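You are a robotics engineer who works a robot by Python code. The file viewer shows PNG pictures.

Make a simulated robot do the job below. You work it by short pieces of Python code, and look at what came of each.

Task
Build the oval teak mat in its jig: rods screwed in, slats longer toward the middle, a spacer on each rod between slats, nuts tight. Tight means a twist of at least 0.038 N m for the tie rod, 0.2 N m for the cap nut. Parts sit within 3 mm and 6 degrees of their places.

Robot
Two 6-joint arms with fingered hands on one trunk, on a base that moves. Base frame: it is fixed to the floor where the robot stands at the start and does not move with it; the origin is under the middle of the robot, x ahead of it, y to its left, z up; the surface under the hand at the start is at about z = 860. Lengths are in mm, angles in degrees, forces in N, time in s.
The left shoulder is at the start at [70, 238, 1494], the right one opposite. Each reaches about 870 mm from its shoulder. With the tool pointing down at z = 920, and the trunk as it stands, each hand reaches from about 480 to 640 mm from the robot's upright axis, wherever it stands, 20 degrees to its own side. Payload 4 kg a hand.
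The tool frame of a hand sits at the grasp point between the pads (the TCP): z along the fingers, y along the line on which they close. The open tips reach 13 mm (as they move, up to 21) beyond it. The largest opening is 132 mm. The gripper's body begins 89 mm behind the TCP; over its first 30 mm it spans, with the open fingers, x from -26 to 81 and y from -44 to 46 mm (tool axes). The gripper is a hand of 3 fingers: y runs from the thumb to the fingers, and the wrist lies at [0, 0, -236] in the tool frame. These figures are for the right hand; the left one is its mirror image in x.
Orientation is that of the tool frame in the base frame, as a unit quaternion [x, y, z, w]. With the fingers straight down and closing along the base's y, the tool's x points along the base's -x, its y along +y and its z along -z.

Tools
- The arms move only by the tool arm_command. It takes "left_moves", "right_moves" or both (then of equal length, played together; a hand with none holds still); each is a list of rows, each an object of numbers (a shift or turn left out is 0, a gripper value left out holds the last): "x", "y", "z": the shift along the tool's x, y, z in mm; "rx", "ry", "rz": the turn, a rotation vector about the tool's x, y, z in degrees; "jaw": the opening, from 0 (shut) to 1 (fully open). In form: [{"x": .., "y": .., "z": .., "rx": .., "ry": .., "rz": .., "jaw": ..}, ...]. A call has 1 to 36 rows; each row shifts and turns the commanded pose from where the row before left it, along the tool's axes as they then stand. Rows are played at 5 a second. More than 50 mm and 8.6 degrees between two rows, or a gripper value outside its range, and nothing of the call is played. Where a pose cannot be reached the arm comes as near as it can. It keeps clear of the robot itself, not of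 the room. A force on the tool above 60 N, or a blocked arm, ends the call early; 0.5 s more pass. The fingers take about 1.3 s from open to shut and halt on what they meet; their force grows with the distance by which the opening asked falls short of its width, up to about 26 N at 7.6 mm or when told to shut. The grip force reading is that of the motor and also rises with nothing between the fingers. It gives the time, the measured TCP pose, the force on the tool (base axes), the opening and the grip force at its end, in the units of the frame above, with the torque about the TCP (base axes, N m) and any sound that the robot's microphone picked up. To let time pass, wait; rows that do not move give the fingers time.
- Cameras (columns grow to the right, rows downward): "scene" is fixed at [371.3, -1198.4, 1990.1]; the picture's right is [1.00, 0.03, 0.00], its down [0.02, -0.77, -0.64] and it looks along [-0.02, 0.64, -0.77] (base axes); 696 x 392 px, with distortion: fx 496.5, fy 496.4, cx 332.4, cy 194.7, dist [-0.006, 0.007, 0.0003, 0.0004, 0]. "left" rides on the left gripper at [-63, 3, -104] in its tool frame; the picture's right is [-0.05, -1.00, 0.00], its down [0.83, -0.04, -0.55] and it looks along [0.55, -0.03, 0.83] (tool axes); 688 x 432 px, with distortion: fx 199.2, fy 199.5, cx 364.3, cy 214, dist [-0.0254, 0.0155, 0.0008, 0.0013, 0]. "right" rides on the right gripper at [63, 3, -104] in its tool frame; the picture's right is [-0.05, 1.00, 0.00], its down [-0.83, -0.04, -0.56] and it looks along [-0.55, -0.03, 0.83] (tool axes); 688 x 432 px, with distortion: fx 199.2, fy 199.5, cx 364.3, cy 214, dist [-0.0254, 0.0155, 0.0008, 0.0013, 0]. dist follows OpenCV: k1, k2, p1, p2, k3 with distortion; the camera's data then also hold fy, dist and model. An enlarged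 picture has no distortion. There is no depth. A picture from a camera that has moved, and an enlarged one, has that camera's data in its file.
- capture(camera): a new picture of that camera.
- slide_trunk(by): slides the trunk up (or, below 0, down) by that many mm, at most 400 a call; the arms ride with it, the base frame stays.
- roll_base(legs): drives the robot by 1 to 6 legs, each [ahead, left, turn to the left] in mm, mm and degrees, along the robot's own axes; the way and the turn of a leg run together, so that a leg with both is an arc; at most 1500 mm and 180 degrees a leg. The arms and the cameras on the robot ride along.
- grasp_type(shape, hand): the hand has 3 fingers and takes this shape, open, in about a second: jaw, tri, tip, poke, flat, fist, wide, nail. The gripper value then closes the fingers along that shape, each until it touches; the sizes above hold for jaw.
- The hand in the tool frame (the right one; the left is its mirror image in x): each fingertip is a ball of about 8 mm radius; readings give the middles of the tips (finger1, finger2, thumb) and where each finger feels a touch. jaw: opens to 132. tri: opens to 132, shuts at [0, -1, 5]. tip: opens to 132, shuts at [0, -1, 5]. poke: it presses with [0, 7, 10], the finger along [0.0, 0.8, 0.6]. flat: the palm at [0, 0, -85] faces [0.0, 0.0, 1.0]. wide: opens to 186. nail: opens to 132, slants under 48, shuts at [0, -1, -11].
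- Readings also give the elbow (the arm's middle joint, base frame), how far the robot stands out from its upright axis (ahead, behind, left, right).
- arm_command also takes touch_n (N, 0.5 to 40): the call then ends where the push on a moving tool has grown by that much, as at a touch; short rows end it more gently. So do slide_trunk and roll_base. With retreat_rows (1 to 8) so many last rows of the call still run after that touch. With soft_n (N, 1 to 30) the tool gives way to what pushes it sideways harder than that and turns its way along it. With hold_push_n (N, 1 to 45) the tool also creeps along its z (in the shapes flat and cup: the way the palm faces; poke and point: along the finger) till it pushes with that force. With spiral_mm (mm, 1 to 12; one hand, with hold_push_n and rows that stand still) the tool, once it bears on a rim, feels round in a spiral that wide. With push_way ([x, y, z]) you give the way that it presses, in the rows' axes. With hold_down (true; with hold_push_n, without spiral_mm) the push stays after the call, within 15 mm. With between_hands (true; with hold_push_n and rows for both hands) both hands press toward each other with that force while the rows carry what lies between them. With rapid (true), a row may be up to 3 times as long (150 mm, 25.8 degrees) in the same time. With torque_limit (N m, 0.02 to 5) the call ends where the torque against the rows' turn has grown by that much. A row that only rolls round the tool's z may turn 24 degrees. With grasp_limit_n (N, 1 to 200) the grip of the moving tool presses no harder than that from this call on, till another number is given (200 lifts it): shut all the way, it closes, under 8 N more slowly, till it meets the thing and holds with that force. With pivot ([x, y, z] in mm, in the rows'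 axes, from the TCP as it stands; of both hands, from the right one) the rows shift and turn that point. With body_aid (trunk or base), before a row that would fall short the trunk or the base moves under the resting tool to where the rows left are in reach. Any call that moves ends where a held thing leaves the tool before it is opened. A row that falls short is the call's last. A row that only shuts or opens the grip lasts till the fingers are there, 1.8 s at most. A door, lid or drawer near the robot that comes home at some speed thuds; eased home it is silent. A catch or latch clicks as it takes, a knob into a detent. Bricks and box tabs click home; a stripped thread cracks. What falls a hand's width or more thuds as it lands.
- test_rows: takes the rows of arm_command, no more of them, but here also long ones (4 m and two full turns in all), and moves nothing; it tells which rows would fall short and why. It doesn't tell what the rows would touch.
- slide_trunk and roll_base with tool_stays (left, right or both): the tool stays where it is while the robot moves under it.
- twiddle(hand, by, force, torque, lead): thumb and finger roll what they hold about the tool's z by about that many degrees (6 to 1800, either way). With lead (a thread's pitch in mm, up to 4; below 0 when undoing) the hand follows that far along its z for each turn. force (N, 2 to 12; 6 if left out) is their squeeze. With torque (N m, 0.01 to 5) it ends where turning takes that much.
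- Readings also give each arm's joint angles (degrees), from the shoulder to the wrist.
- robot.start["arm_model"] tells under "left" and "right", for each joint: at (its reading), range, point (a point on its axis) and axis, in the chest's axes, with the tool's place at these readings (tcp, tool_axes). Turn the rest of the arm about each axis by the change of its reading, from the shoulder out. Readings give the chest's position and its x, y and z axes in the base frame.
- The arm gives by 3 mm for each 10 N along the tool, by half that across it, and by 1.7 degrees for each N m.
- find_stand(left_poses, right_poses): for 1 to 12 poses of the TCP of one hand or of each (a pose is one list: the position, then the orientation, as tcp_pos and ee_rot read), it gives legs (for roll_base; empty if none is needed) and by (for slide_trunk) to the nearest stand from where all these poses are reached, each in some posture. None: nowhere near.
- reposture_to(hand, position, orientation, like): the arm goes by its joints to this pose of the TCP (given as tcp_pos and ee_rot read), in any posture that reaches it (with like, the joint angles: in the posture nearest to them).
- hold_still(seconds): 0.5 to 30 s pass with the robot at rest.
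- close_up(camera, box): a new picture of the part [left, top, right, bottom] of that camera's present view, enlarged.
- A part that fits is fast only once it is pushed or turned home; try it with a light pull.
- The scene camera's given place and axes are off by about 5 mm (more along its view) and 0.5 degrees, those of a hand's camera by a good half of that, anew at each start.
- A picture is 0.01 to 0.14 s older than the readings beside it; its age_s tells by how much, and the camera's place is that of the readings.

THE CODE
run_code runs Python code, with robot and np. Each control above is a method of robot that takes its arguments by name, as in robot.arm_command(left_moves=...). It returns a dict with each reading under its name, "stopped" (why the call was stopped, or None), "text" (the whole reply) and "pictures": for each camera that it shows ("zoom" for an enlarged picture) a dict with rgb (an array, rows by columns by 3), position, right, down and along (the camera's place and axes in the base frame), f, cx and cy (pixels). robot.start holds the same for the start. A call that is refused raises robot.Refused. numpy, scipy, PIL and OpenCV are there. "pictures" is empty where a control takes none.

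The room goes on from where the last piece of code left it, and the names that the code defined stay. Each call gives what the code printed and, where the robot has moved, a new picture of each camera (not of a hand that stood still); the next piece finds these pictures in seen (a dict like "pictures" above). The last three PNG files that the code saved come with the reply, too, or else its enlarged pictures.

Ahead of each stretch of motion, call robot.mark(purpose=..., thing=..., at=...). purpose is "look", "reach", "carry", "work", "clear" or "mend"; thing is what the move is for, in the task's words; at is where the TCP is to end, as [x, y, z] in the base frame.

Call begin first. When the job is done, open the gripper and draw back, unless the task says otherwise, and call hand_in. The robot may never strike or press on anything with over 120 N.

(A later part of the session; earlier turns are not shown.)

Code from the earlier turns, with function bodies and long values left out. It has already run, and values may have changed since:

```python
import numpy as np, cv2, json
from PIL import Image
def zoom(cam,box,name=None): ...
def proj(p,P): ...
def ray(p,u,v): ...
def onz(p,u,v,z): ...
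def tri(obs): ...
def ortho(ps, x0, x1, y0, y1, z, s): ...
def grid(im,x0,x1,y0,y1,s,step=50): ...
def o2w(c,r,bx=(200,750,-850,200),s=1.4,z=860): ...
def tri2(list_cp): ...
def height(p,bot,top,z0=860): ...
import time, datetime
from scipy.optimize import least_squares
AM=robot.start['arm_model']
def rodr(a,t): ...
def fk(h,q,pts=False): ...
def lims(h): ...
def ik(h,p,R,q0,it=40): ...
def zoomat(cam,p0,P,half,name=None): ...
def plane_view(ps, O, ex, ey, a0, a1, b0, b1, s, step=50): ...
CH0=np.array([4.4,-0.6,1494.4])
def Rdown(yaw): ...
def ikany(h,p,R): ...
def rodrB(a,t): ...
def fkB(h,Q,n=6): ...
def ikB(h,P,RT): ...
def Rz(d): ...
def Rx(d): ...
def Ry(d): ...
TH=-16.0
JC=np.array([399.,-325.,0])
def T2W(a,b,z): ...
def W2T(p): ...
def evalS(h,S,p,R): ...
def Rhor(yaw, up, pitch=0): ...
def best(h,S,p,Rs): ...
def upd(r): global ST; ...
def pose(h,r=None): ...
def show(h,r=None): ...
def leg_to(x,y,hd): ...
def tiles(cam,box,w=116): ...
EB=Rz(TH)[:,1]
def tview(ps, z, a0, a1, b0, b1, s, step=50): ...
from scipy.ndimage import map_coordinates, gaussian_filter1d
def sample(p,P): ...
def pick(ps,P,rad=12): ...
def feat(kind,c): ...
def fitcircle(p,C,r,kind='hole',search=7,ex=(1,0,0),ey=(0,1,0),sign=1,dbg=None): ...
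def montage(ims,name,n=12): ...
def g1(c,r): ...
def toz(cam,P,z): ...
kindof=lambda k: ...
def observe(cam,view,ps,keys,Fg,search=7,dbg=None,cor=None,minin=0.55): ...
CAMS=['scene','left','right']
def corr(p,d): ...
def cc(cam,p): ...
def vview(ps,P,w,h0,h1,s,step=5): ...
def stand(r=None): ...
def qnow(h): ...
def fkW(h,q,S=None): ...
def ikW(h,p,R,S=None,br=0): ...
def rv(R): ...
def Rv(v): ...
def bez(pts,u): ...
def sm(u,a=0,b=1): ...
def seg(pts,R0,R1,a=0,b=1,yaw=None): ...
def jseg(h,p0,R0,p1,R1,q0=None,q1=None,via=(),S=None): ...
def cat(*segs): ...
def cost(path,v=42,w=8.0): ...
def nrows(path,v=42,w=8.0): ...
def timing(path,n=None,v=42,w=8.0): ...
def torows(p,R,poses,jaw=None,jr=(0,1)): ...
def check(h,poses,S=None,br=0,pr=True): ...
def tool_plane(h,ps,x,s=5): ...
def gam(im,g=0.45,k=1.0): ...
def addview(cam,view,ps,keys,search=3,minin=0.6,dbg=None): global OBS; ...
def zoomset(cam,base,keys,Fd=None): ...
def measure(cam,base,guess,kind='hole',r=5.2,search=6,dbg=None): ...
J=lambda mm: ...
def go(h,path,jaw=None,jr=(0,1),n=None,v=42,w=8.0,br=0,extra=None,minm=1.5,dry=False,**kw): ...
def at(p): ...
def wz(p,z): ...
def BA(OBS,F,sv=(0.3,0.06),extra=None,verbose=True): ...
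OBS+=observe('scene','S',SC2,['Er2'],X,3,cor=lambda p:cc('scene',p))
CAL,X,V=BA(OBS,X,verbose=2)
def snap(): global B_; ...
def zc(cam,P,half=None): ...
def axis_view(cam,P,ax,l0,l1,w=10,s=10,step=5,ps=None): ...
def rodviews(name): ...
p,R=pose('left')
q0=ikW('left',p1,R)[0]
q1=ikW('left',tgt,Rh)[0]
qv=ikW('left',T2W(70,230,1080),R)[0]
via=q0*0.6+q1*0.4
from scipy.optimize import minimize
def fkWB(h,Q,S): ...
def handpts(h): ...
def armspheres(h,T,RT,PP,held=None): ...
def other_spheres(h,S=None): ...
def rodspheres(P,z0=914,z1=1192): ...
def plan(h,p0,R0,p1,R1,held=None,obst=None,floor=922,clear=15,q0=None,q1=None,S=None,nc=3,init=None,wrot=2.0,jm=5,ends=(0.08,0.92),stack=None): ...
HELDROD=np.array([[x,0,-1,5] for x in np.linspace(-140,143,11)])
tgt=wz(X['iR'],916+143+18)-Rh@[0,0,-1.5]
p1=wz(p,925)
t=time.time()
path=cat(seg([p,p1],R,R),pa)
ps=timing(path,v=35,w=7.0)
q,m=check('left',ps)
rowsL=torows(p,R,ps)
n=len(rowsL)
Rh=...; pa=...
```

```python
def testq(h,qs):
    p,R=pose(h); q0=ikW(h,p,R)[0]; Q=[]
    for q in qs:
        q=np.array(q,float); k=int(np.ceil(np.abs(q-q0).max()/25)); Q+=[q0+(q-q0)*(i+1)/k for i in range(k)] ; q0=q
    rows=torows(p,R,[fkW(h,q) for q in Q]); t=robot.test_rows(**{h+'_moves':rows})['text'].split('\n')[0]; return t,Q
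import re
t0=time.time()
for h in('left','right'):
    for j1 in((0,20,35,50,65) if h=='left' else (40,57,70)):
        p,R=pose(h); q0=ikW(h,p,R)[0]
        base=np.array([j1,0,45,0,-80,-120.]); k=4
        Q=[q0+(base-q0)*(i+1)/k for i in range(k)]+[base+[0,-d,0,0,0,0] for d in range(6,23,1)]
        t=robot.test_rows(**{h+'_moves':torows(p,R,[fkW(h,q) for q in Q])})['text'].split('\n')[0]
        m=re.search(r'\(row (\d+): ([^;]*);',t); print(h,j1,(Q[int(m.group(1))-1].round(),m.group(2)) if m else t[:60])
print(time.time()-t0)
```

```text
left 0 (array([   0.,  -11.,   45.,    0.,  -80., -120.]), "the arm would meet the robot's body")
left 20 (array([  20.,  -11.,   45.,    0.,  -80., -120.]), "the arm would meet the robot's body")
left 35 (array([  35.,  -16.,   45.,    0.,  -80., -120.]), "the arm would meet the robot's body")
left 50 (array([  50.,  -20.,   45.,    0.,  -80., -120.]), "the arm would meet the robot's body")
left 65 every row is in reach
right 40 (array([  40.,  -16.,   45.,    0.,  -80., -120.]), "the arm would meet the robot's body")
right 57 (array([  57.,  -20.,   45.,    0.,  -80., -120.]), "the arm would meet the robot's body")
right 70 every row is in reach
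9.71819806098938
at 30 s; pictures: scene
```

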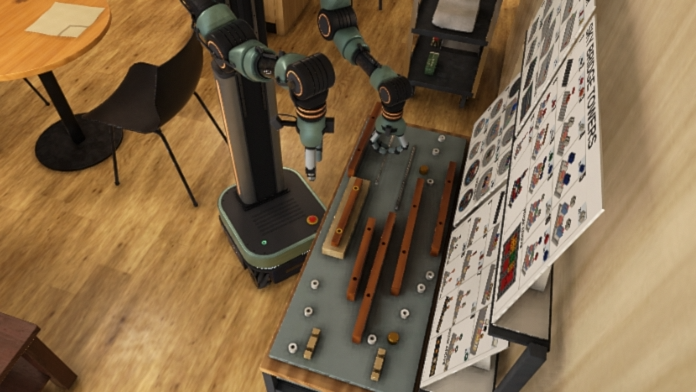

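```python
_ikB=ikB
def j2min(j1): return np.interp(j1,[-66,0,20,35,50,57,65,170],[-9.5,-9.5,-9.5,-14.3,-18.3,-18.8,-22,-23])
def ikB(h,P,RT):
    out=_ikB(h,P,RT); return [(q,np.minimum(m,q[:,1]-j2min(q[:,0]))) for q,m in out]
def chestB(h,P,R,br=0): 
    P=np.atleast_2d(P)-CH0; return ikB(h,P,np.tile(R,(len(P),1,1)))[br]
xs=np.arange(400,741,20); ys=np.arange(-300,61,20); XX,YY=np.meshgrid(xs,ys,indexing='ij'); G2=np.c_[XX.ravel(),YY.ravel()]
for zR in(1150,1190,1230,1270,1310):
  for tilt in(0,15,30):
    mR=chestB('right',np.c_[G2,np.full(len(G2),zR)],Ry(-tilt)@Rdown(180))[1]
    ML=np.array([chestB('left',np.c_[G2,np.full(len(G2),zR-129)],Rhor(y,-1))[1] for y in range(-110,-19,10)]); mL=ML.max(0)
    tot=np.minimum(mR,mL); i=tot.argmax(); print(zR,tilt,G2[i],round(mR[i],1),round(mL[i],1),-110+10*ML[:,i].argmax())
for z in(1190,1210,1235):
    xs=np.arange(720,299,-30); ys=np.arange(-50,-851,-50); XX,YY=np.meshgrid(xs,ys,indexing='ij')
    m=chestB('right',np.c_[XX.ravel(),YY.ravel(),np.full(XX.size,z)],Rdown(180))[1].reshape(XX.shape)
    print('z',z,' '.join('%4d'%y for y in ys))
    for x,row in zip(xs,m): print('  %4d'%x,' '.join('%4d'%v if v>0 else '   .' for v in row))
```

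```text
1150 0 [660 -20] 0.6 2.3 -40
1150 15 [700  20] -2.5 -3.6 -20
1150 30 [ 560 -180] -5.2 -6.9 -60
1190 0 [660 -40] 2.7 2.3 -50
1190 15 [720 -20] 1.3 1.1 -30
1190 30 [700 -80] -5.4 -3.6 -30
1230 0 [660 -60] 4.1 3.8 -60
1230 15 [700 -80] 1.5 2.2 -50
1230 30 [740 -60] -2.0 -1.9 -30
1270 0 [680 -60] 3.2 3.9 -60
1270 15 [700 -80] 2.9 4.9 -60
1270 30 [ 720 -100] 0.4 0.5 -50
1310 0 [680 -80] 5.4 6.4 -70
1310 15 [720 -80] 5.9 5.5 -60
1310 30 [ 680 -140] 2.3 2.7 -70
z 1190  -50 -100 -150 -200 -250 -300 -350 -400 -450 -500 -550 -600 -650 -700 -750 -800 -850
   720    .    .    .    .    .    .    .    .    .    .    .    .    .    .    .    .    .
   690    .    .    6    8    9    7    4    .    .    .    .    .    .    .    .    .    .
   660    3    5    5    4    4    5    7   10    5    .    .    .    .    .    .    .    .
   630    .    1    .    .    .    .    0    3    7    9    .    .    .    .    .    .    .
   600    .    .    .    .    .    .    .    .    1    5   10    .    .    .    .    .    .
   570    .    .    .    .    .    .    .    .    .    1    6    9    .    .    .    .    .
   540    .    .    .    .    .    .    .    .    .    .    3    8    6    .    .    .    .
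   510    .    .    .    .    .    .    .    .    .    .    2    6   10    .    .    .    .
   480    .    .    .    .    .    .    .    .    .    0    4    6    9    9    .    .    .
   450    .    .    .    .    .    .    .    .    0    5    9   10   11   12    .    .    .
   420    .    .    .    .    .    .    .    .    8   17   22   21   17   14    8    .    .
   390    .    .    .    .    .    .    .    9    .    .    .    .    .   22   14    .    .
   360    .    .    .    .    .    .    2    .    .    .    .    .    .    .   18    0    .
   330    .    .    .    .    .    .    .    .    .    .    .    .    .    .    .    5    .
   300    .    .    .    .    .    .    .    .    .    .    .    .    .    .    .   13    .
z 1210  -50 -100 -150 -200 -250 -300 -350 -400 -450 -500 -550 -600 -650 -700 -750 -800 -850
   720    .    .    .    .    .    .    .    .    .    .    .    .    .    .    .    .    .
   690    .    1    7    9    9    8    5    .    .    .    .    .    .    .    .    .    .
   660    3    5    3    2    1    2    4    7    6    .    .    .    .    .    .    .    .
   630    .    .    .    .    .    .    .    0    4   10    .    .    .    .    .    .    .
   600    .    .    .    .    .    .    .    .    .    3    9    .    .    .    .    .    .
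   570    .    .    .    .    .    .    .    .    .    .    3   10    .    .    .    .    .
   540    .    .    .    .    .    .    .    .    .    .    0    5    7    .    .    .    .
   510    .    .    .    .    .    .    .    .    .    .    0    3    8    .    .    .    .
   480    .    .    .    .    .    .    .    .    .    .    1    4    6   10    .    .    .
   450    .    .    .    .    .    .    .    .    .    3    7    8    8   10    .    .    .
   420    .    .    .    .    .    .    .    .    6   16   21   20   15   12    9    .    .
   390    .    .    .    .    .    .    .    8    .    .    .    .    .   21   14    .    .
   360    .    .    .    .    .    .    1    .    .    .    .    .    .    .   18    2    .
   330    .    .    .    .    .    .    .    .    .    .    .    .    .    .    .    9    .
   300    .    .    .    .    .    .    .    .    .    .    .    .    .    .    .   13    .
z 1235  -50 -100 -150 -200 -250 -300 -350 -400 -450 -500 -550 -600 -650 -700 -750 -800 -850
   720    .    .    .    .    .    .    .    .    .    .    .    .    .    .    .    .    .
   690    .    3    8    7    7    8    6    .    .    .    .    .    .    .    .    .    .
   660    3    3    0    .    .    .    1    5    7    .    .    .    .    .    .    .    .
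   630    .    .    .    .    .    .    .    .    1    7    .    .    .    .    .    .    .
   600    .    .    .    .    .    .    .    .    .    0    6    .    .    .    .    .    .
   570    .    .    .    .    .    .    .    .    .    .    1    7    .    .    .    .    .
   540    .    .    .    .    .    .    .    .    .    .    .    2    8    .    .    .    .
   510    .    .    .    .    .    .    .    .    .    .    .    0    5    .    .    .    .
   480    .    .    .    .    .    .    .    .    .    .    .    1    3    9    .    .    .
   450    .    .    .    .    .    .    .    .    .    0    4    5    5    7    .    .    .
   420    .    .    .    .    .    .    .    .    4   14   20   18   12    9    9    .    .
   390    .    .    .    .    .    .    .    6    .    .    .    .    .   24   11    .    .
   360    .    .    .    .    .    .    .    .    .    .    .    .    .    .   19    3    .
   330    .    .    .    .    .    .    .    .    .    .    .    .    .    .    .   10    .
   300    .    .    .    .    .    .    .    .    .    .    .    .    .    .    .    .    .
at 30 s; pictures: none, as the robot has not moved
```

```python
S=stand(); print(S)
Gs=np.array([[S[0]+dx,S[1]+dy,S[2]+dh,S[3]] for dx in range(-30,31,10) for dy in range(-30,31,10) for dh in np.arange(-8,0.1,1)])
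hp=X['iR']; rod1=T2W(124.7,198.5,869)
mR=np.minimum(evalS('right',Gs,wz(hp,1198),Rdown(180))[0][1],evalS('right',Gs,wz(hp,1180),Rdown(180))[0][1])
yaws=np.arange(-125,-94,3); ML=np.array([np.minimum(evalS('left',Gs,wz(hp,1078),Rhor(y,-1))[0][1],evalS('left',Gs,wz(hp,1056),Rhor(y,-1))[0][1]) for y in yaws])
m3=evalS('left',Gs,rod1+10*EB,Rdown(TH-90))[0][1]
tot=np.minimum(np.minimum(mR,ML.max(0)),m3-1)
for i in np.argsort(-tot)[:8]:
    y=yaws[ML[:,i].argmax()]
    print((Gs[i]-S).round(1),round(mR[i],1),round(ML[:,i].max(),1),y,round(m3[i],1),ikW('left',wz(hp,1056),Rhor(y,-1),Gs[i])[0].round(),ikW('left',wz(hp,1078),Rhor(y,-1),Gs[i])[0].round(),ikW('right',wz(hp,1190),Rdown(180),Gs[i])[0].round())
```

```text
[ 80.  186.  -56.3  -1. ]
[-30. -20.  -1.   0.] 3.1 2.9 -110 9.0 [ 33.  -8.  24. 110. -52. -42.] [ 27.  -9.  39. 102. -49. -31.] [  67.  -19.   32.   -7. -100. -131.]
[30. 10. -7.  0.] 2.9 3.2 -116 12.8 [ 33.  -8.  24. 110. -52. -41.] [ 28.  -9.  39. 102. -50. -30.] [  67.  -19.   30.   -7.  -99. -137.]
[-20. -20.  -2.   0.] 2.5 3.0 -113 11.8 [ 34.  -8.  24. 109. -54. -40.] [ 28.  -8.  39. 101. -52. -29.] [  65.  -19.   35.   -8. -101. -132.]
[10.  0. -5.  0.] 2.9 2.4 -113 13.9 [ 31.  -9.  28. 110. -51. -40.] [ 26.  -9.  41. 102. -48. -30.] [  67.  -19.   31.   -7. -100. -135.]
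[  0. -10.  -4.   0.] 2.4 2.6 -113 14.4 [ 31.  -8.  30. 108. -51. -39.] [ 26.  -9.  42. 101. -50. -29.] [  65.  -20.   35.   -8. -101. -134.]
[20.  0. -6.  0.] 2.4 3.3 -116 13.2 [ 32.  -8.  27. 109. -53. -39.] [ 27.  -8.  40. 101. -51. -29.] [  65.  -20.   34.   -8. -101. -136.]
[-20. -10.  -2.   0.] 3.5 2.3 -110 9.5 [ 34.  -9.  23. 112. -51. -43.] [ 28.  -9.  38. 103. -48. -32.] [  69.  -18.   28.   -7.  -98. -132.]
[-30. -20.  -2.   0.] 2.3 3.3 -110 10.2 [ 31.  -8.  29. 110. -51. -39.] [ 26.  -8.  41. 102. -49. -29.] [  69.  -20.   27.   -7.  -97. -131.]
at 30 s; pictures: none, as the robot has not moved
```

```python
def plan(h,p0,R0,p1,R1,held=None,obst=None,floor=922,clear=15,q0=None,q1=None,S=None,nc=3,init=None,wrot=2.0,jm=5,ends=(0.08,0.92)):
    S=stand() if S is None else S
    q0=ikW(h,p0,R0,S)[0] if q0 is None else q0; q1=ikW(h,p1,R1,S)[0] if q1 is None else q1
    L=lims(h).astype(float).copy(); L[2,0]=16; lo=np.minimum(L[:,0]+jm,np.minimum(q0,q1)); hi=np.maximum(L[:,1]-jm,np.maximum(q0,q1))
    m2=min(jm,q0[1]-j2min(q0[0]),q1[1]-j2min(q1[0]))
    u=np.linspace(0,1,33); Bm=np.stack([bez(np.eye(nc+2)[:,[i]],u)[:,0] for i in range(nc+2)],1)
    wt=np.clip(np.minimum(u/ends[0],(1-u)/(1-ends[1])),0,1)[:,None]
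    def f(x,info=False):
        Q=Bm@np.vstack([q0,x.reshape(nc,6),q1]); T,RT,PP=fkWB(h,Q,S); C,r=armspheres(h,T,RT,PP,held)
        dp=np.diff(T,axis=0); dr=np.diff(RT,axis=0).reshape(-1,9)*(57.3/1.414); dq=np.diff(Q,axis=0)
        res=[dp.ravel()*0.1,dr.ravel()*0.1*wrot,dq.ravel()*0.05,np.diff(dp,axis=0).ravel()*0.3]
        res+=[np.maximum(0,lo-Q).ravel()*3,np.maximum(0,Q-hi).ravel()*3,np.maximum(0,j2min(Q[:,0])+m2-Q[:,1])*3]
        CT=(C-JC)@Rz(TH); over=1/(1+np.exp(-np.clip((CT[...,0]+r+75)/5,-30,30)))
        dfl=C[...,2]-r-floor; res.append((np.maximum(0,-dfl)*over*wt).ravel()*1.0)
        dbk=(285+np.maximum(0,C[...,2]-950)*0.2)-CT[...,0]-r; res.append((np.maximum(0,-dbk)*wt).ravel())
        dmin=99
        if obst is not None:
            D=(np.linalg.norm(C[:,:,None]-obst[None,None,:,:3],axis=-1)-r[None,:,None]-obst[None,None,:,3]).min(2); dmin=D[2:-2].min()
            res.append((np.maximum(0,clear-D)*wt).ravel()*1.0)
        if info: return 'len %.0f rot %.0f floor %.1f back %.0f obst %.1f zmax %.0f'%(np.linalg.norm(dp,axis=1).sum(),np.linalg.norm(dr,axis=1).sum(),np.where(over>.5,dfl,99)[3:-3].min(),dbk.min(),dmin,T[:,2].max())
        return np.concatenate(res)
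    x0=np.array([q0+(q1-q0)*(i+1)/(nc+1) for i in range(nc)]).ravel() if init is None else np.ravel(init)
    s=least_squares(f,x0,max_nfev=60); print('plan',f(s.x,True))
    return jseg(h,p0,R0,p1,R1,q0,q1,via=list(s.x.reshape(nc,6)),S=S)
def rebase(p,R,Sfrom,Sto):
    """the same arm posture, with the base at Sto instead of Sfrom"""
    D=Rz(Sto[2]-Sfrom[2]); return D@(p-[Sfrom[0],Sfrom[1],Sfrom[3]])+[Sto[0],Sto[1],Sto[3]],D@R
def dry(h,path,**k):
    p,R=pose(h); t=robot.test_rows(**{h+'_moves':torows(p,R,timing(path,**k))})['text'].split('\n')[0]; print(t); return t.startswith('every')
S1=S+[10,0,-5,0]; Rh=Rhor(-113,-1); tgt=wz(X['iR'],916+143+20)-Rh@[0,0,-1.5]
tp,tR=rebase(tgt,Rh,S1,S); print(W2T(tp))
p,R=pose('left'); p1=wz(p,925)
path=cat(seg([p,p1],R,R),plan('left',p1,R,tp,tR,held=HELDROD,obst=other_spheres('right'),floor=930,clear=30))
if dry('left',path,v=35,w=7.0):
    robot.mark(purpose='carry',thing='tie rod',at=at(tgt))
    go('left',path,v=35,w=7.0)
```

```text
[  33.35880061  -57.16506216 1079.        ]
plan len 360 rot 180 floor -0.0 back 91 obst 62.1 zmax 1079
every row is in reach
left 29 rows; min margin 2.3 at 28 [ 27.  -9.  41. 102. -48. -30.] max joint step 6.1 end [ 27.  -9.  41. 102. -48. -30.]
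left t 36.6 stop: None p [ 415.  -388.8 1079.9] T [  33.   -56.9 1079.9] z [-0.304 -0.953  0.   ] x [ 0.  0. -1.] 
   F [-0.2, 0.5, -0.2] M [0.01, 0.01, -0.01] open 1.9 grip 5.3 tips [[-12.0, 9.4, -11.5], [11.9, 7.7, -10.3], [-0.4, -11.3, -12.0]] q [25.1, -9.0, 0.0, 43.6, 101.6, -48.2, -28.8]
    {'left_touch': [[-14.7, 2.7, -5.0], [9.2, 3.3, -3.8], [1.1, -4.4, -3.9]], "left joints allow a turn about the tool's z of": [140.0, -200.0]}
   err [-0.4  0.2  0.9] [-0.    0.    0.28]
at 37 s; pictures: scene, left
```

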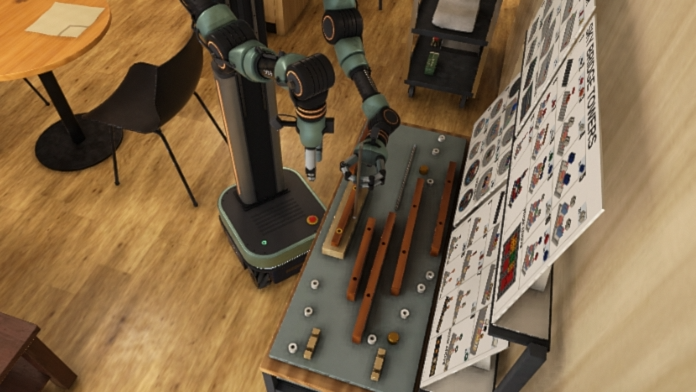

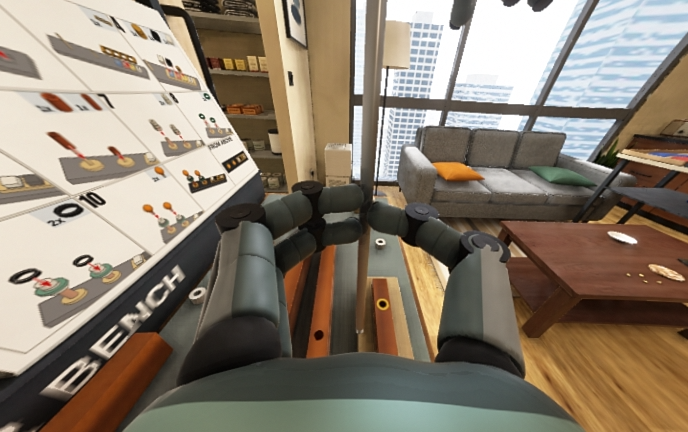

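```python
snap(); ks=[k for k in X if k[0]!='E']; dbg=[]
addview('left','L5',zoomset('left',B_['left'],ks),ks,search=4,dbg=dbg); montage(dbg,'h1.png')
CAL,X,V=BA(OBS,X,verbose=2)
robot.mark(purpose='carry',thing='tie rod',at=at(tgt))
r=upd(robot.roll_base(legs=[leg_to(*S1[:3])])); show('left'); show('right'); print(stand(),S1,W2T(X['iR']))
```

```text
L5 [('Dl', [76.3, -62.9], [1.4, -4.4]), ('iR', [1.3, -98.0], [0.1, -4.9]), ('s4', [263.2, -133.5], [3.5, -5.4]), ('s8', [-14.2, -252.9], [-0.1, -6.4])]
scene [ 2.81  0.27 -3.69  0.35  0.14 -0.72] +- [1.29 0.92 0.81 0.03 0.05 0.04]
left [-0.61  0.14 -4.36  0.28  0.09 -0.02] +- [0.25 0.3  0.46 0.06 0.04 0.05]
right [ 0.03  0.16 -2.95 -0.08  0.   -0.12] +- [0.46 0.52 0.49 0.06 0.05 0.06]
zi zs zh L [916.69 884.48 912.3  159.99] [0.43 0.45 0.43 0.05]
rms 0.46 []
L0 [ 0.09  0.04 -0.13  0.    0.05  0.02]
L1 [-0.29 -0.55  0.43  0.04 -0.02 -0.06]
L2 [ 0.31 -0.04 -0.68  0.01  0.07  0.07]
L3 [-0.42  0.35  0.   -0.04 -0.07 -0.  ]
L5 [ 0.25  0.1   0.19 -0.   -0.02 -0.02]
R0 [-0.16  0.    0.35 -0.02  0.01 -0.05]
R2 [ 0.16 -0.   -0.41  0.02 -0.01  0.04]
left t 37.7 stop: None p [ 374.1 -413.9 1079. ] T [   0.6  -92.3 1079. ] z [-0.386 -0.922  0.004] x [-0.003 -0.004 -1.   ] 
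   F [-0.4, 1.4, -0.7] M [0.03, 0.0, 0.0] open 1.9 grip 4.4 tips [[-12.0, 9.4, -11.5], [11.9, 7.7, -10.3], [-0.4, -11.3, -12.0]] q [25.0, -8.9, 0.0, 43.8, 101.5, -48.2, -28.7]
    {'left_touch': [[-15.2, 2.9, -4.8], [9.0, 3.0, -3.5], [0.9, -3.8, -3.5]]}
right t 37.7 stop: None p [ 265.4 -464.3 1202.4] T [ -90.  -170.7 1202.4] z [-0.002 -0.004 -1.   ] x [-0.996  0.086  0.002] 
   F [0.2, 0.3, -0.1] M [0.08, 0.01, 0.03] open 38.9 grip 0.0 tips [[12.0, 28.4, 4.8], [-12.0, 28.0, 4.9], [0.3, -29.2, 4.5]] q [56.5, -9.2, 0.0, 56.3, -5.7, -112.8, -140.9]
    {'left_touch': [[-15.2, 2.9, -4.8], [9.0, 3.0, -3.5], [0.9, -3.8, -3.5]]}
[ 85.5 180.7 -61.2  -1. ] [ 90.  186.  -61.3  -1. ] [  1.51023891 -93.15080933 916.68062332]
at 38 s; pictures: scene, right, left, h1.png
```

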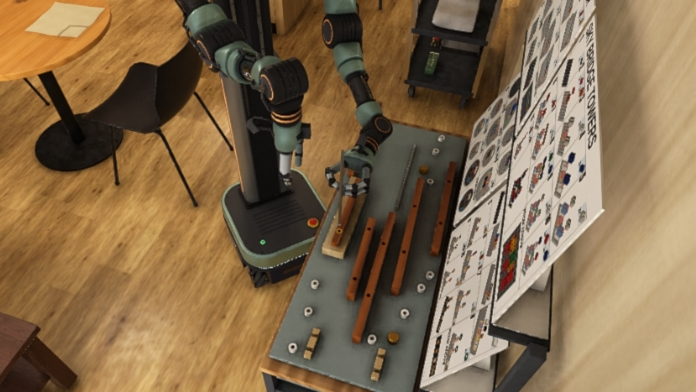

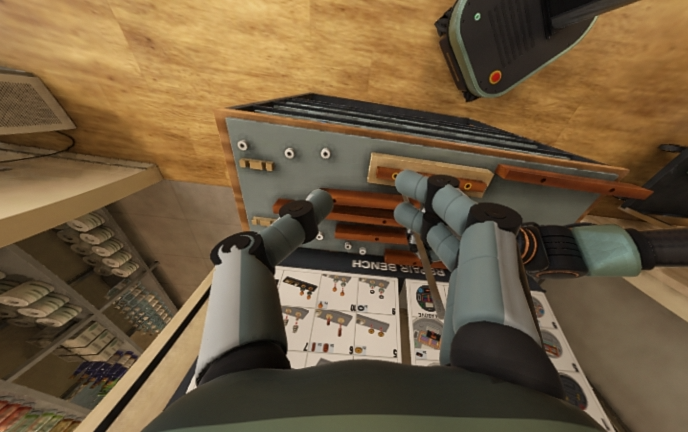

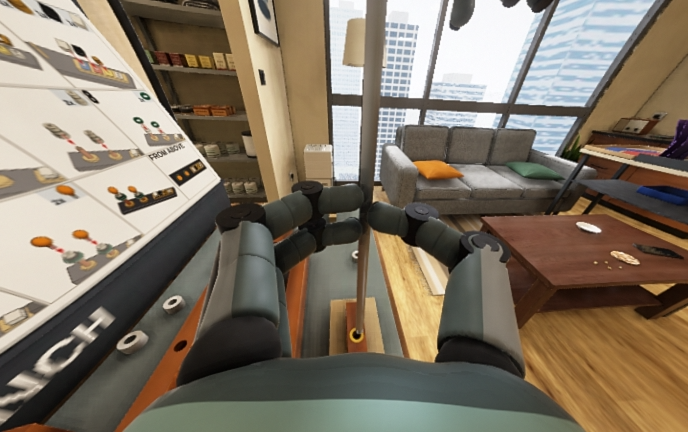

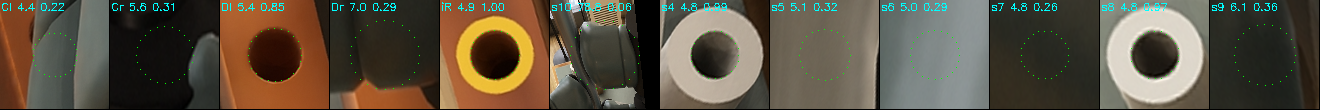

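```python
ZT=872.3
def line_pics(cam,A,B,half=None):
    out=[]; last=None; base=cc(cam,B_[cam]); half=half or (58 if cam=='scene' else 57); H,W=base['rgb'].shape[:2]
    for t in np.linspace(0,1,60):
        P=A+(B-A)*t; uv,dz=proj(base,P)
        if dz<=0 or not(0<uv[0]<W and 0<uv[1]<H): continue
        if last is None or abs(uv[0]-last[0])>half*1.3 or abs(uv[1]-last[1])>half*H/W*1.3 or (t==1 and np.abs(uv-last).max()>half*0.3):
            out.append(zc(cam,P,half)); last=uv
    return out
def fit_line(cam,A,B,ps=None,rng=6,rad=4.0,spans=((0,1),),s=8,dbg=None):
    """returns plane (camera centre, normal) that holds the rod's axis"""
    ps=ps or line_pics(cam,A,B); L=np.linalg.norm(B-A); ax=(B-A)/L; c=ps[0]['position']; n=np.cross(A-c,ax); n/=np.linalg.norm(n)
    w=rng+rad+3; im=plane_view(ps,A,ax,n,-15,L+15,-w,w,s,0); f=cv2.GaussianBlur(im.astype('f4'),(0,0),sigmaX=4,sigmaY=1.0)
    valid=cv2.erode((im.sum(-1)>0).astype('u1'),np.ones((9,9),'u1'))
    g=np.sqrt(np.linalg.norm(np.gradient(f,axis=0),axis=-1))*valid
    ls=np.concatenate([np.arange(a*L,b*L,1.0) for a,b in spans]); cols=(ls+15)*s-.5; t=ls/L
    def sc(o0,o1,r):
        o=o0+(o1-o0)*t; return (map_coordinates(g,[(o+r+w)*s-.5,cols],order=1)+map_coordinates(g,[(o-r+w)*s-.5,cols],order=1)).mean()
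    gs=np.arange(-rng,rng+.01,0.25); best=max((sc(a,b,rad),a,b) for a in gs for b in gs)
    z=minimize(lambda z:-sc(*z),[best[1],best[2],rad],method='Nelder-Mead',options=dict(xatol=.01,initial_simplex=np.array([best[1],best[2],rad])+np.vstack([np.zeros(3),0.12*np.eye(3)]))).x
    A2=A+n*z[0]; B2=B+n*z[1]; n2=np.cross(A2-c,B2-A2); n2/=np.linalg.norm(n2)
    if dbg is not None:
        im=gam(im,0.7)
        for l in np.arange(0,L,2.5):
            for sg in(-1,1):
                rr=int((z[0]+(z[1]-z[0])*l/L+sg*z[2]+w)*s)
                if 0<=rr<im.shape[0]: im[rr,int((l+15)*s):int((l+15)*s)+3]=(0,255,0)
        for l in np.arange(-10,L+15,5): im[:8 if l%10 else 16,min(im.shape[1]-1,int((l+15)*s))]=(255,255,0)
        dbg.append(im)
    print(cam,'offsets',z.round(2),'n',(Rz(-TH)@n).round(2)); return c,n2
def line_from(planes,z0,z1,prior=None):
    out=[]
    for i,z in enumerate((z0,z1)):
        A=np.array([n[:2]/np.linalg.norm(n[:2]) for c,n in planes]); b=np.array([(n@c-n[2]*z)/np.linalg.norm(n[:2]) for c,n in planes])
        x=np.linalg.lstsq(A,b,rcond=None)[0]; out.append(np.r_[x,z])
        if len(planes)>2: print('res',(A@x-b).round(2))
    return out
def stack(ims,name,maxw=1500):
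    W=max(i.shape[1] for i in ims); im=np.vstack([np.pad(i,((0,4),(0,W-i.shape[1]),(0,0))) for i in ims])
    if W>maxw: im=cv2.resize(im,(maxw,int(im.shape[0]*maxw/W)),interpolation=cv2.INTER_AREA)
    Image.fromarray(im).save(name)
snap(); p,R=pose('left'); A=p+R@[143,0,0]; B=p+R@[-141,0,0]; dbg=[]
PL=[fit_line(c,A,B,rng=9,dbg=dbg,spans=((0.04,0.4),(0.6,0.95))) for c in CAMS]; stack(dbg,'h1.png')
lo,hi=line_from(PL,936,1220); print(W2T(lo),W2T(hi),W2T(X['iR']),R.T@(lo-p),R.T@(hi-p))
Image.fromarray(np.hstack([zc(c,X['iR']+[0,0,10])['rgb'][:390,150:550] for c in CAMS])).save('h2.png')
```

```text
scene offsets [1.04 2.36 3.95] n [ 0.96  0.27 -0.  ]
left offsets [ 2.27 -1.37  4.12] n [-0.99  0.15  0.  ]
right offsets [-6.74 -0.65  3.97] n [ 0.49 -0.87  0.  ]
res [-0.13 -0.16 -0.07]
res [-0.12 -0.15 -0.06]
[ -0.71288487 -85.70128784 936.        ] [   2.6189532   -89.90000407 1220.        ] [  1.51023891 -93.15080933 916.68062332] [142.9732439   -1.88093781  -7.03969967] [-141.01205606    1.58703988   -2.03441242]
at 38 s; pictures: h1.png, h2.png
```

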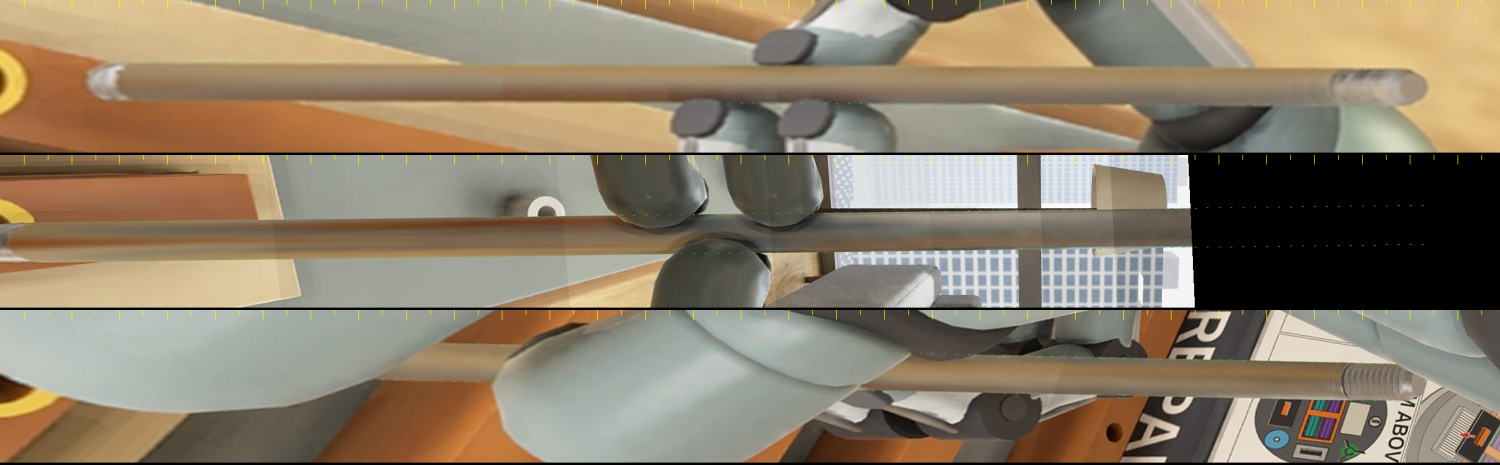

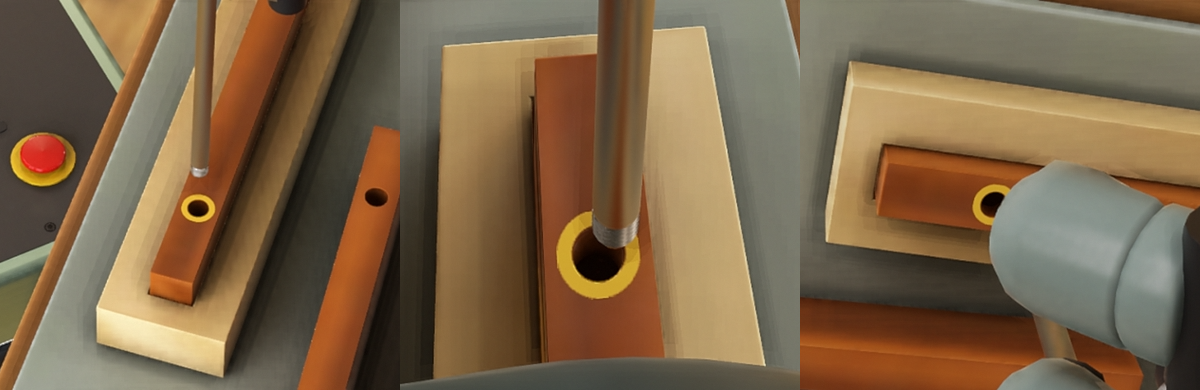

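```python
def align_rot(d,t=np.array([0,0,1.])):
    d=d/np.linalg.norm(d); v=np.cross(d,t); s=np.linalg.norm(v); return np.eye(3) if s<1e-9 else rodr(v,np.arctan2(s,d@t))
p,R=pose('left'); d=(hi-lo)/np.linalg.norm(hi-lo); tip=lo+d*(931-936)
Q=align_rot(d); tipT=wz(X['iR'],920.5); R1=Q@R; p1=tipT+Q@(p-tip); tip_t=R.T@(tip-p); ax_t=R.T@d
robot.mark(purpose='carry',thing='tie rod',at=at(p1-[0,0,12]))
go('left',seg([p,wz(p1,p[2]-2),p1],R,R1),v=4,w=2)
snap(); p,R=pose('left'); A=p+R@tip_t; B=A+R@ax_t*284; dbg=[]
PL=[fit_line(c,A,B,rng=3,dbg=dbg,spans=((0.04,0.4),(0.6,0.95))) for c in CAMS]; stack(dbg,'h1.png')
lo,hi=line_from(PL,920,1204); print(W2T(lo),W2T(hi),W2T(X['iR']))
Image.fromarray(np.hstack([zc(c,X['iR']+[0,0,4])['rgb'][:390,150:550] for c in CAMS])).save('h2.png')
```

```text
left 6 rows; min margin 2.4 at 0 [ 25.  -9.  43. 102. -49. -30.] max joint step 2.4 end [ 29.  -9.  34. 108. -50. -37.]
left t 39.2 stop: None p [ 374.8 -420.1 1068.4] T [   3.   -98.1 1068.4] z [-0.384 -0.923  0.015] x [ 0.006 -0.018 -1.   ] 
   F [-0.5, -0.5, -1.3] M [-0.03, -0.01, -0.02] open 1.9 grip 5.6 tips [[-12.0, 9.4, -11.5], [11.6, 9.5, -10.5], [-0.4, -11.3, -12.0]] q [29.0, -8.8, 0.0, 34.5, 107.4, -49.6, -36.9]
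    {'left_touch': [[-13.9, 3.2, -3.8], [9.5, 3.3, -3.7], [0.7, -4.0, -3.7]], "left joints allow a turn about the tool's z of": [130.0, -210.0]}
   err [ 1.8 -0.4 -0.2] [ 0.15 -0.01  0.18]
scene offsets [-0.87 -0.87  3.94] n [0.96 0.27 0.  ]
left offsets [1.31 1.31 4.  ] n [-0.99  0.14  0.  ]
right offsets [1.7  0.15 4.07] n [ 0.49 -0.87 -0.  ]
res [-0.59 -0.72 -0.31]
res [-0.29 -0.36 -0.15]
[  2.45505245 -95.29457971 920.        ] [   2.24963038  -94.53193724 1204.        ] [  1.51023891 -93.15080933 916.68062332]
at 39 s; pictures: scene, left, h1.png, h2.png
```

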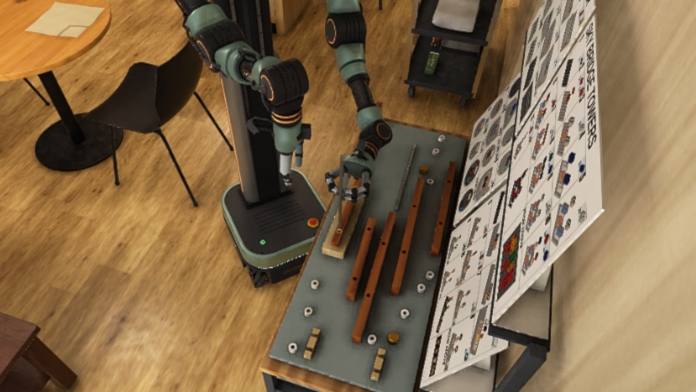

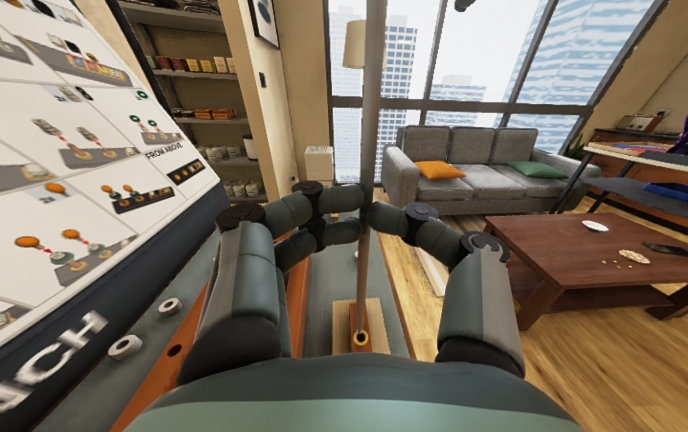

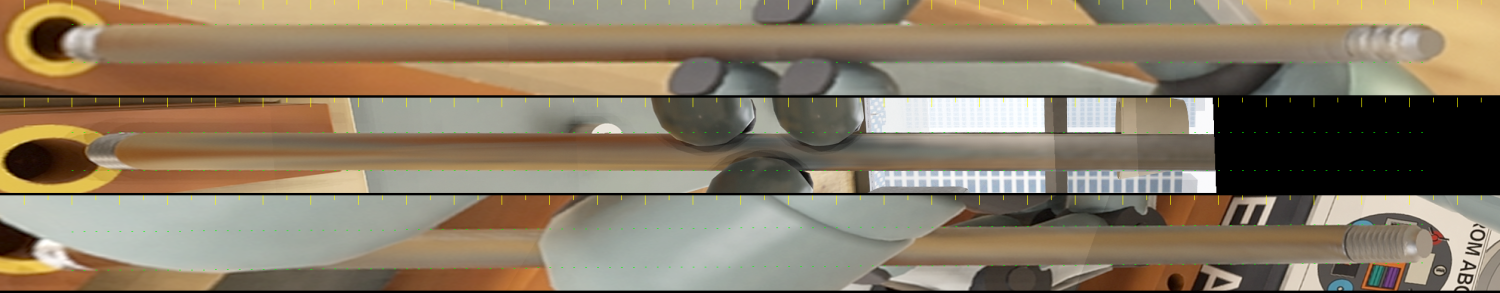

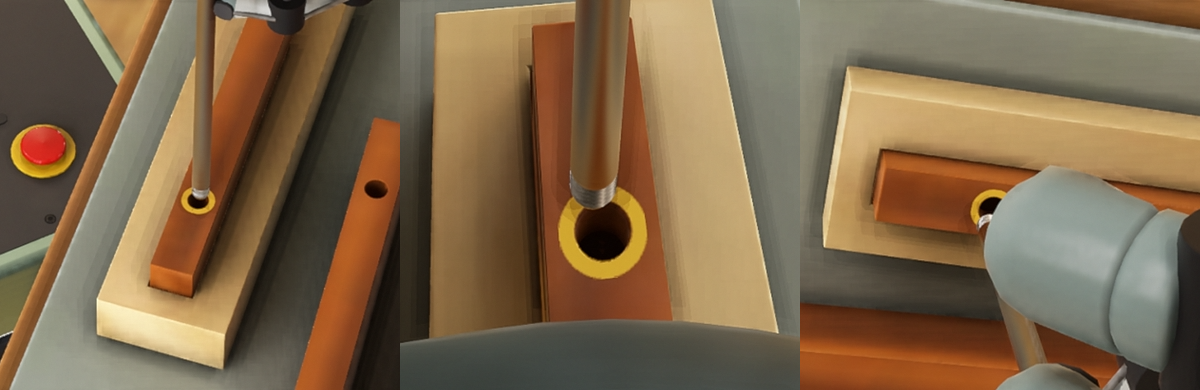

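```python
VC={c:np.zeros(6) for c in CAMS}
def cc(cam,p): return corr(p,CAL[cam]+VC[cam])
def refine(cam,keys,search=2.5,minin=0.5,sv=(0.4,0.07),pr=True):
    VC[cam]=np.zeros(6); ps=zoomset(cam,B_[cam],keys)
    o=observe(cam,'tmp',ps,keys,X,search,None,cor=lambda p:cc(cam,p),minin=minin)
    if not o: print(cam,'no features'); return
    def f(d):
        r=[]
        for a in o:
            D=CAL[cam]+d; pc=Rv(-D[3:])@(np.linalg.solve(a['Rc'],X[a['key']]-a['pos'])-D[:3]); r+=list((pc[:2]/pc[2]-a['xy'])*pc[2]/0.1)
        return np.r_[r,d[:3]/sv[0],d[3:]/sv[1]]
    s=least_squares(f,np.zeros(6),loss='soft_l1',f_scale=2); VC[cam]=s.x
    if pr: print(cam,[(a['key'],(Rz(-TH)@(a['C']-X[a['key']]))[:2].round(1).tolist()) for a in o],'->',s.x.round(2),'res',np.abs(s.fun[:-6]).max().round(1))
def snap():
    global B_
    for c in CAMS: VC[c]=np.zeros(6)
    B_={c:robot.capture(camera=c)['pictures'][c] for c in CAMS}; return B_
refine('scene',['iR','Dl','Dr','s8']); refine('left',['iR','Dl','s4','s5']); refine('right',['iL','s8','s9','Dr','Cr'])
PL=[fit_line(c,A,B,rng=3,spans=((0.04,0.4),(0.6,0.95))) for c in CAMS]
lo,hi=line_from(PL,920,1204); print(W2T(lo),W2T(hi),W2T(X['iR']))
```

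```text
scene [('iR', [0.0, -0.1]), ('Dl', [-0.0, -0.0]), ('Dr', [0.0, 0.1]), ('s8', [0.0, 0.0])] -> [-0.02  0.05 -0.13  0.    0.    0.  ] res 0.5
left [('iR', [-1.4, 0.4]), ('s4', [-2.7, 0.1]), ('s5', [-2.8, 0.4])] -> [-0.6  -0.35 -0.27  0.03 -0.21  0.04] res 0.4
right [('iL', [-1.3, -0.6]), ('s8', [-1.1, -0.2]), ('s9', [-1.0, 0.1]), ('Dr', [-1.4, -0.1])] -> [ 0.11  0.39 -0.17 -0.1  -0.01  0.03] res 0.9
scene offsets [-0.87 -0.87  3.94] n [0.96 0.27 0.  ]
left offsets [-0.18  0.61  3.97] n [-0.99  0.14  0.  ]
right offsets [1.96 0.28 4.06] n [ 0.49 -0.87 -0.  ]
res [0.03 0.03 0.01]
res [-0.01 -0.01 -0.  ]
[  3.16641347 -95.5578989  920.        ] [   2.58463705  -94.66691778 1204.        ] [  1.51023891 -93.15080933 916.68062332]
at 39 s; pictures: 390_zoom.png, 391_zoom.png, 392_zoom.png
```

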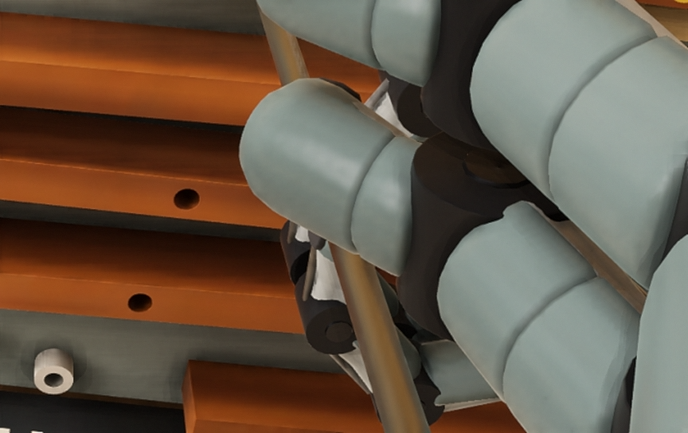

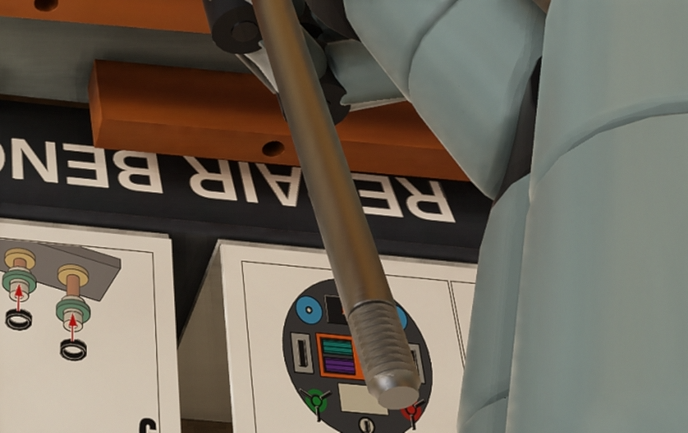

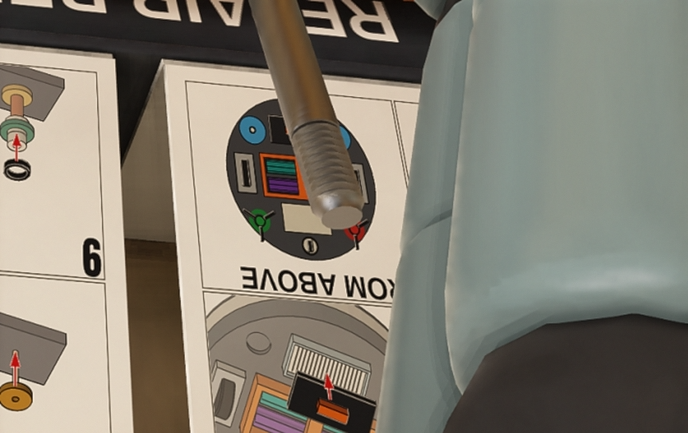

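```python
def wrow(h,dw,**k):
    p,R=pose(h); d=R.T@np.asarray(dw,float); return dict(x=round(float(d[0]),3),y=round(float(d[1]),3),z=round(float(d[2]),3),**k)
d=X['iR']-lo; d[2]=0
rows=[wrow('left',d*0.7+[0,0,-0.5]),wrow('left',d*0.3+[0,0,-0.8])]+[wrow('left',[0,0,-1.2])]*12
r=upd(robot.arm_command(left_moves=rows,touch_n=2)); show('left')
snap(); Image.fromarray(np.hstack([zc(c,X['iR']+[0,0,4])['rgb'][:390,150:550] for c in CAMS])).save('h2.png')
```

```text
left t 41.7 stop: stopped in row 10 (left hand): the force on the tool changed by as much as was asked; the commanded pose now lies on the row's line, as far along as the tool got p [ 372.6 -418.8 1060.3] T [   0.5  -97.4 1060.3] z [-0.385 -0.923  0.015] x [ 0.007 -0.019 -1.   ] 
   F [0.2, -0.3, 1.9] M [-0.02, 0.02, 0.0] open 1.8 grip 5.0 tips [[-12.0, 9.4, -11.5], [12.7, 7.4, -11.7], [-0.4, -11.3, -12.0]] q [30.2, -8.6, 0.0, 30.7, 109.7, -50.5, -40.2]
    {'left_touch': [[-12.4, 2.4, -3.4], [10.7, 2.2, -3.7], [0.8, -3.8, -4.0]], "left joints allow a turn about the tool's z of": [130.0, -210.0], 'stopped in row 10 (left hand)': "the force on the tool changed by as much as was asked; the commanded pose now lies on the row's line, as far along as the tool got"}
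at 42 s; pictures: scene, left, h2.png
```

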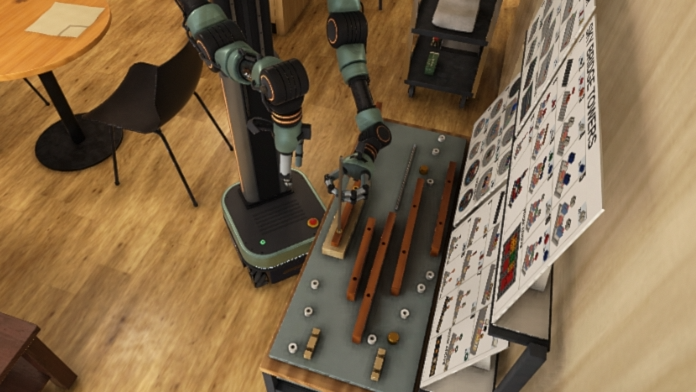

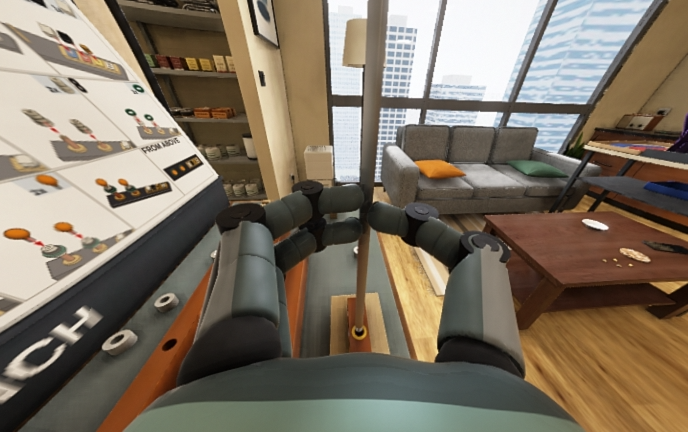

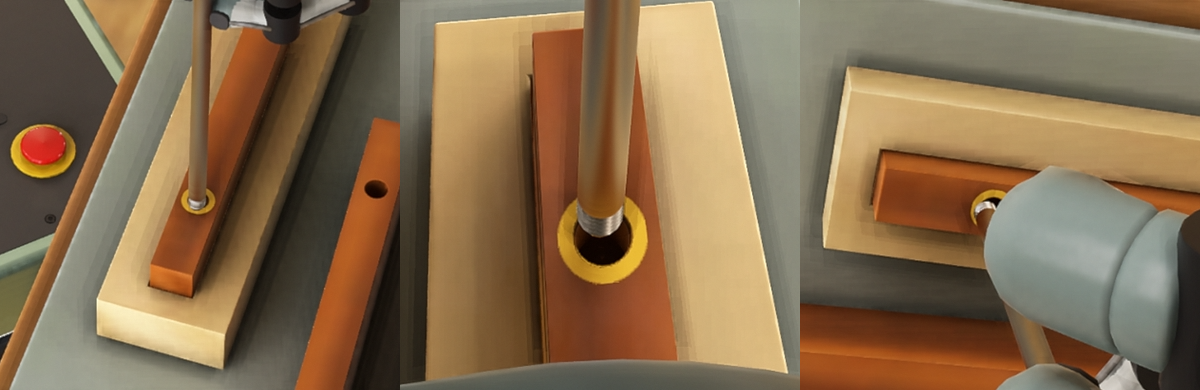

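```python
refine('scene',['iR','Dl','Dr','s8']); refine('left',['s4','s5','Dl']); refine('right',['iL','s8','s9','Dr','Cr'])
A=wz(X['iR'],912); B=wz(X['iR'],1196); dbg=[]
PL=[fit_line(c,A,B,rng=4,dbg=dbg,spans=((0.04,0.4),(0.6,0.95))) for c in CAMS]; stack(dbg,'h1.png')
lo,hi=line_from(PL,912,1196); print(W2T(lo),W2T(hi),W2T(X['iR']))
def topview(cams,P,name,w=8,s=20):
    a,b,z=W2T(P); ims=[tview([zc(c,P)],z,a-w,a+w,b-w,b+w,s,0) for c in cams]
    for im in ims:
        cv2.circle(im,(int(w*s),int(w*s)),int(3*s),(0,255,0),1); cv2.drawMarker(im,(int(w*s),int(w*s)),(255,0,0),0,12)
    Image.fromarray(np.hstack(ims)).save(name)
topview(['scene','right'],hi,'h2.png')
```

```text
scene [('Dl', [0.0, -0.1]), ('Dr', [0.0, 0.1]), ('s8', [-0.0, 0.0])] -> [-0.02  0.04 -0.08  0.    0.   -0.  ] res 0.4
left [('s4', [-3.0, 0.8]), ('s5', [-3.2, 1.3])] -> [-0.54 -0.53 -0.33  0.06 -0.19  0.09] res 0.8
right [('iL', [-1.2, -0.7]), ('s8', [-1.0, -0.3]), ('s9', [-0.9, -0.1]), ('Dr', [-1.3, -0.2])] -> [ 0.15  0.36 -0.1  -0.1  -0.01  0.03] res 0.7
scene offsets [-0.52 -0.87  3.97] n [0.96 0.27 0.  ]
left offsets [-0.71  2.18  3.95] n [-0.99  0.14  0.  ]
right offsets [ 2.56 -2.43  4.05] n [ 0.5  -0.87  0.  ]
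res [0. 0. 0.]
res [-0.19 -0.24 -0.1 ]
[  1.78243423 -95.97244526 912.        ] [  -0.15519991  -91.19621903 1196.        ] [  1.51023891 -93.15080933 916.68062332]
at 42 s; pictures: h1.png, h2.png
```

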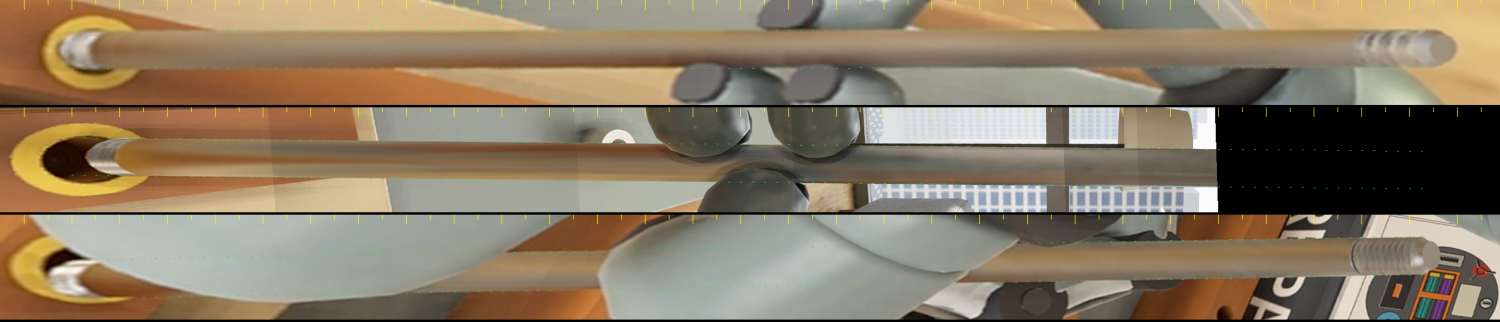

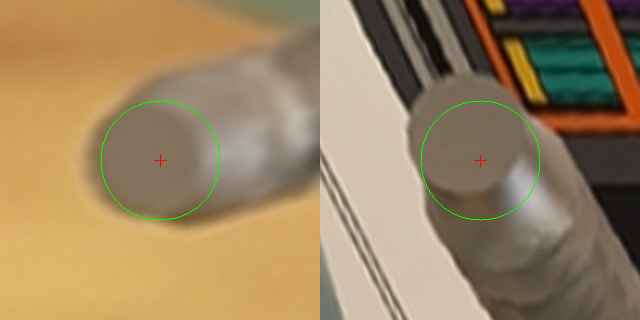

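```python
robot.mark(purpose='mend',thing='tie rod',at=at(pose('left')[0]+2.8*EB))
d=X['iR']-lo; d[2]=0
r=upd(robot.arm_command(left_moves=[wrow('left',[0,0,2.5]),wrow('left',d*0.6+[0,0,0.3]),wrow('left',d*0.4),{}])); show('left')
def meas_rod(hole,ztip,kS,kL,kR,name='h1.png',rng=4,cams=CAMS,guess=None):
    snap(); 
    for c,k in zip(CAMS,(kS,kL,kR)):
        if c in cams: refine(c,k,pr=False)
    A,B=guess or (wz(X[hole],ztip),wz(X[hole],ztip+281)); dbg=[]
    PL=[fit_line(c,A,B,rng=rng,dbg=dbg,spans=((0.04,0.4),(0.6,0.95))) for c in cams]; stack(dbg,name)
    lo,hi=line_from(PL,ztip,ztip+281); print('tip off',(W2T(lo)-W2T(X[hole])).round(2),'top off',(W2T(hi)-W2T(X[hole])).round(2)); return lo,hi
lo,hi=meas_rod('iR',918,['iR','Dl','Dr','s8'],['iR','s4','s5','Dl'],['iL','s8','s9','Dr','Cr'])
```

```text
left t 42.6 stop: None p [ 371.6 -415.2 1065.1] T [  -1.5  -94.3 1065.1] z [-0.385 -0.923  0.012] x [ 0.007 -0.016 -1.   ] 
   F [-0.2, 0.5, -2.1] M [-0.01, -0.04, -0.02] open 1.8 grip 5.0 tips [[-12.0, 9.4, -11.5], [12.7, 7.4, -11.7], [-0.4, -11.3, -12.0]] q [27.7, -8.6, 0.0, 35.9, 107.1, -49.8, -36.7]
    {'left_touch': [[-13.2, 2.7, -3.5], [12.2, 3.1, -4.6], [0.5, -4.4, -3.2]], "left joints allow a turn about the tool's z of": [130.0, -210.0]}
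scene offsets [ 0.06 -0.26  3.96] n [0.96 0.27 0.  ]
left offsets [0.28 3.06 4.08] n [-0.99  0.13  0.  ]
right offsets [2.68 1.85 3.86] n [ 0.49 -0.87  0.  ]
res [-0.65 -0.8  -0.35]
res [-1.6  -1.98 -0.85]
tip off [ 0.13 -2.6   1.32] top off [ -1.39  -1.91 282.32]
at 43 s; pictures: scene, left, h1.png
```

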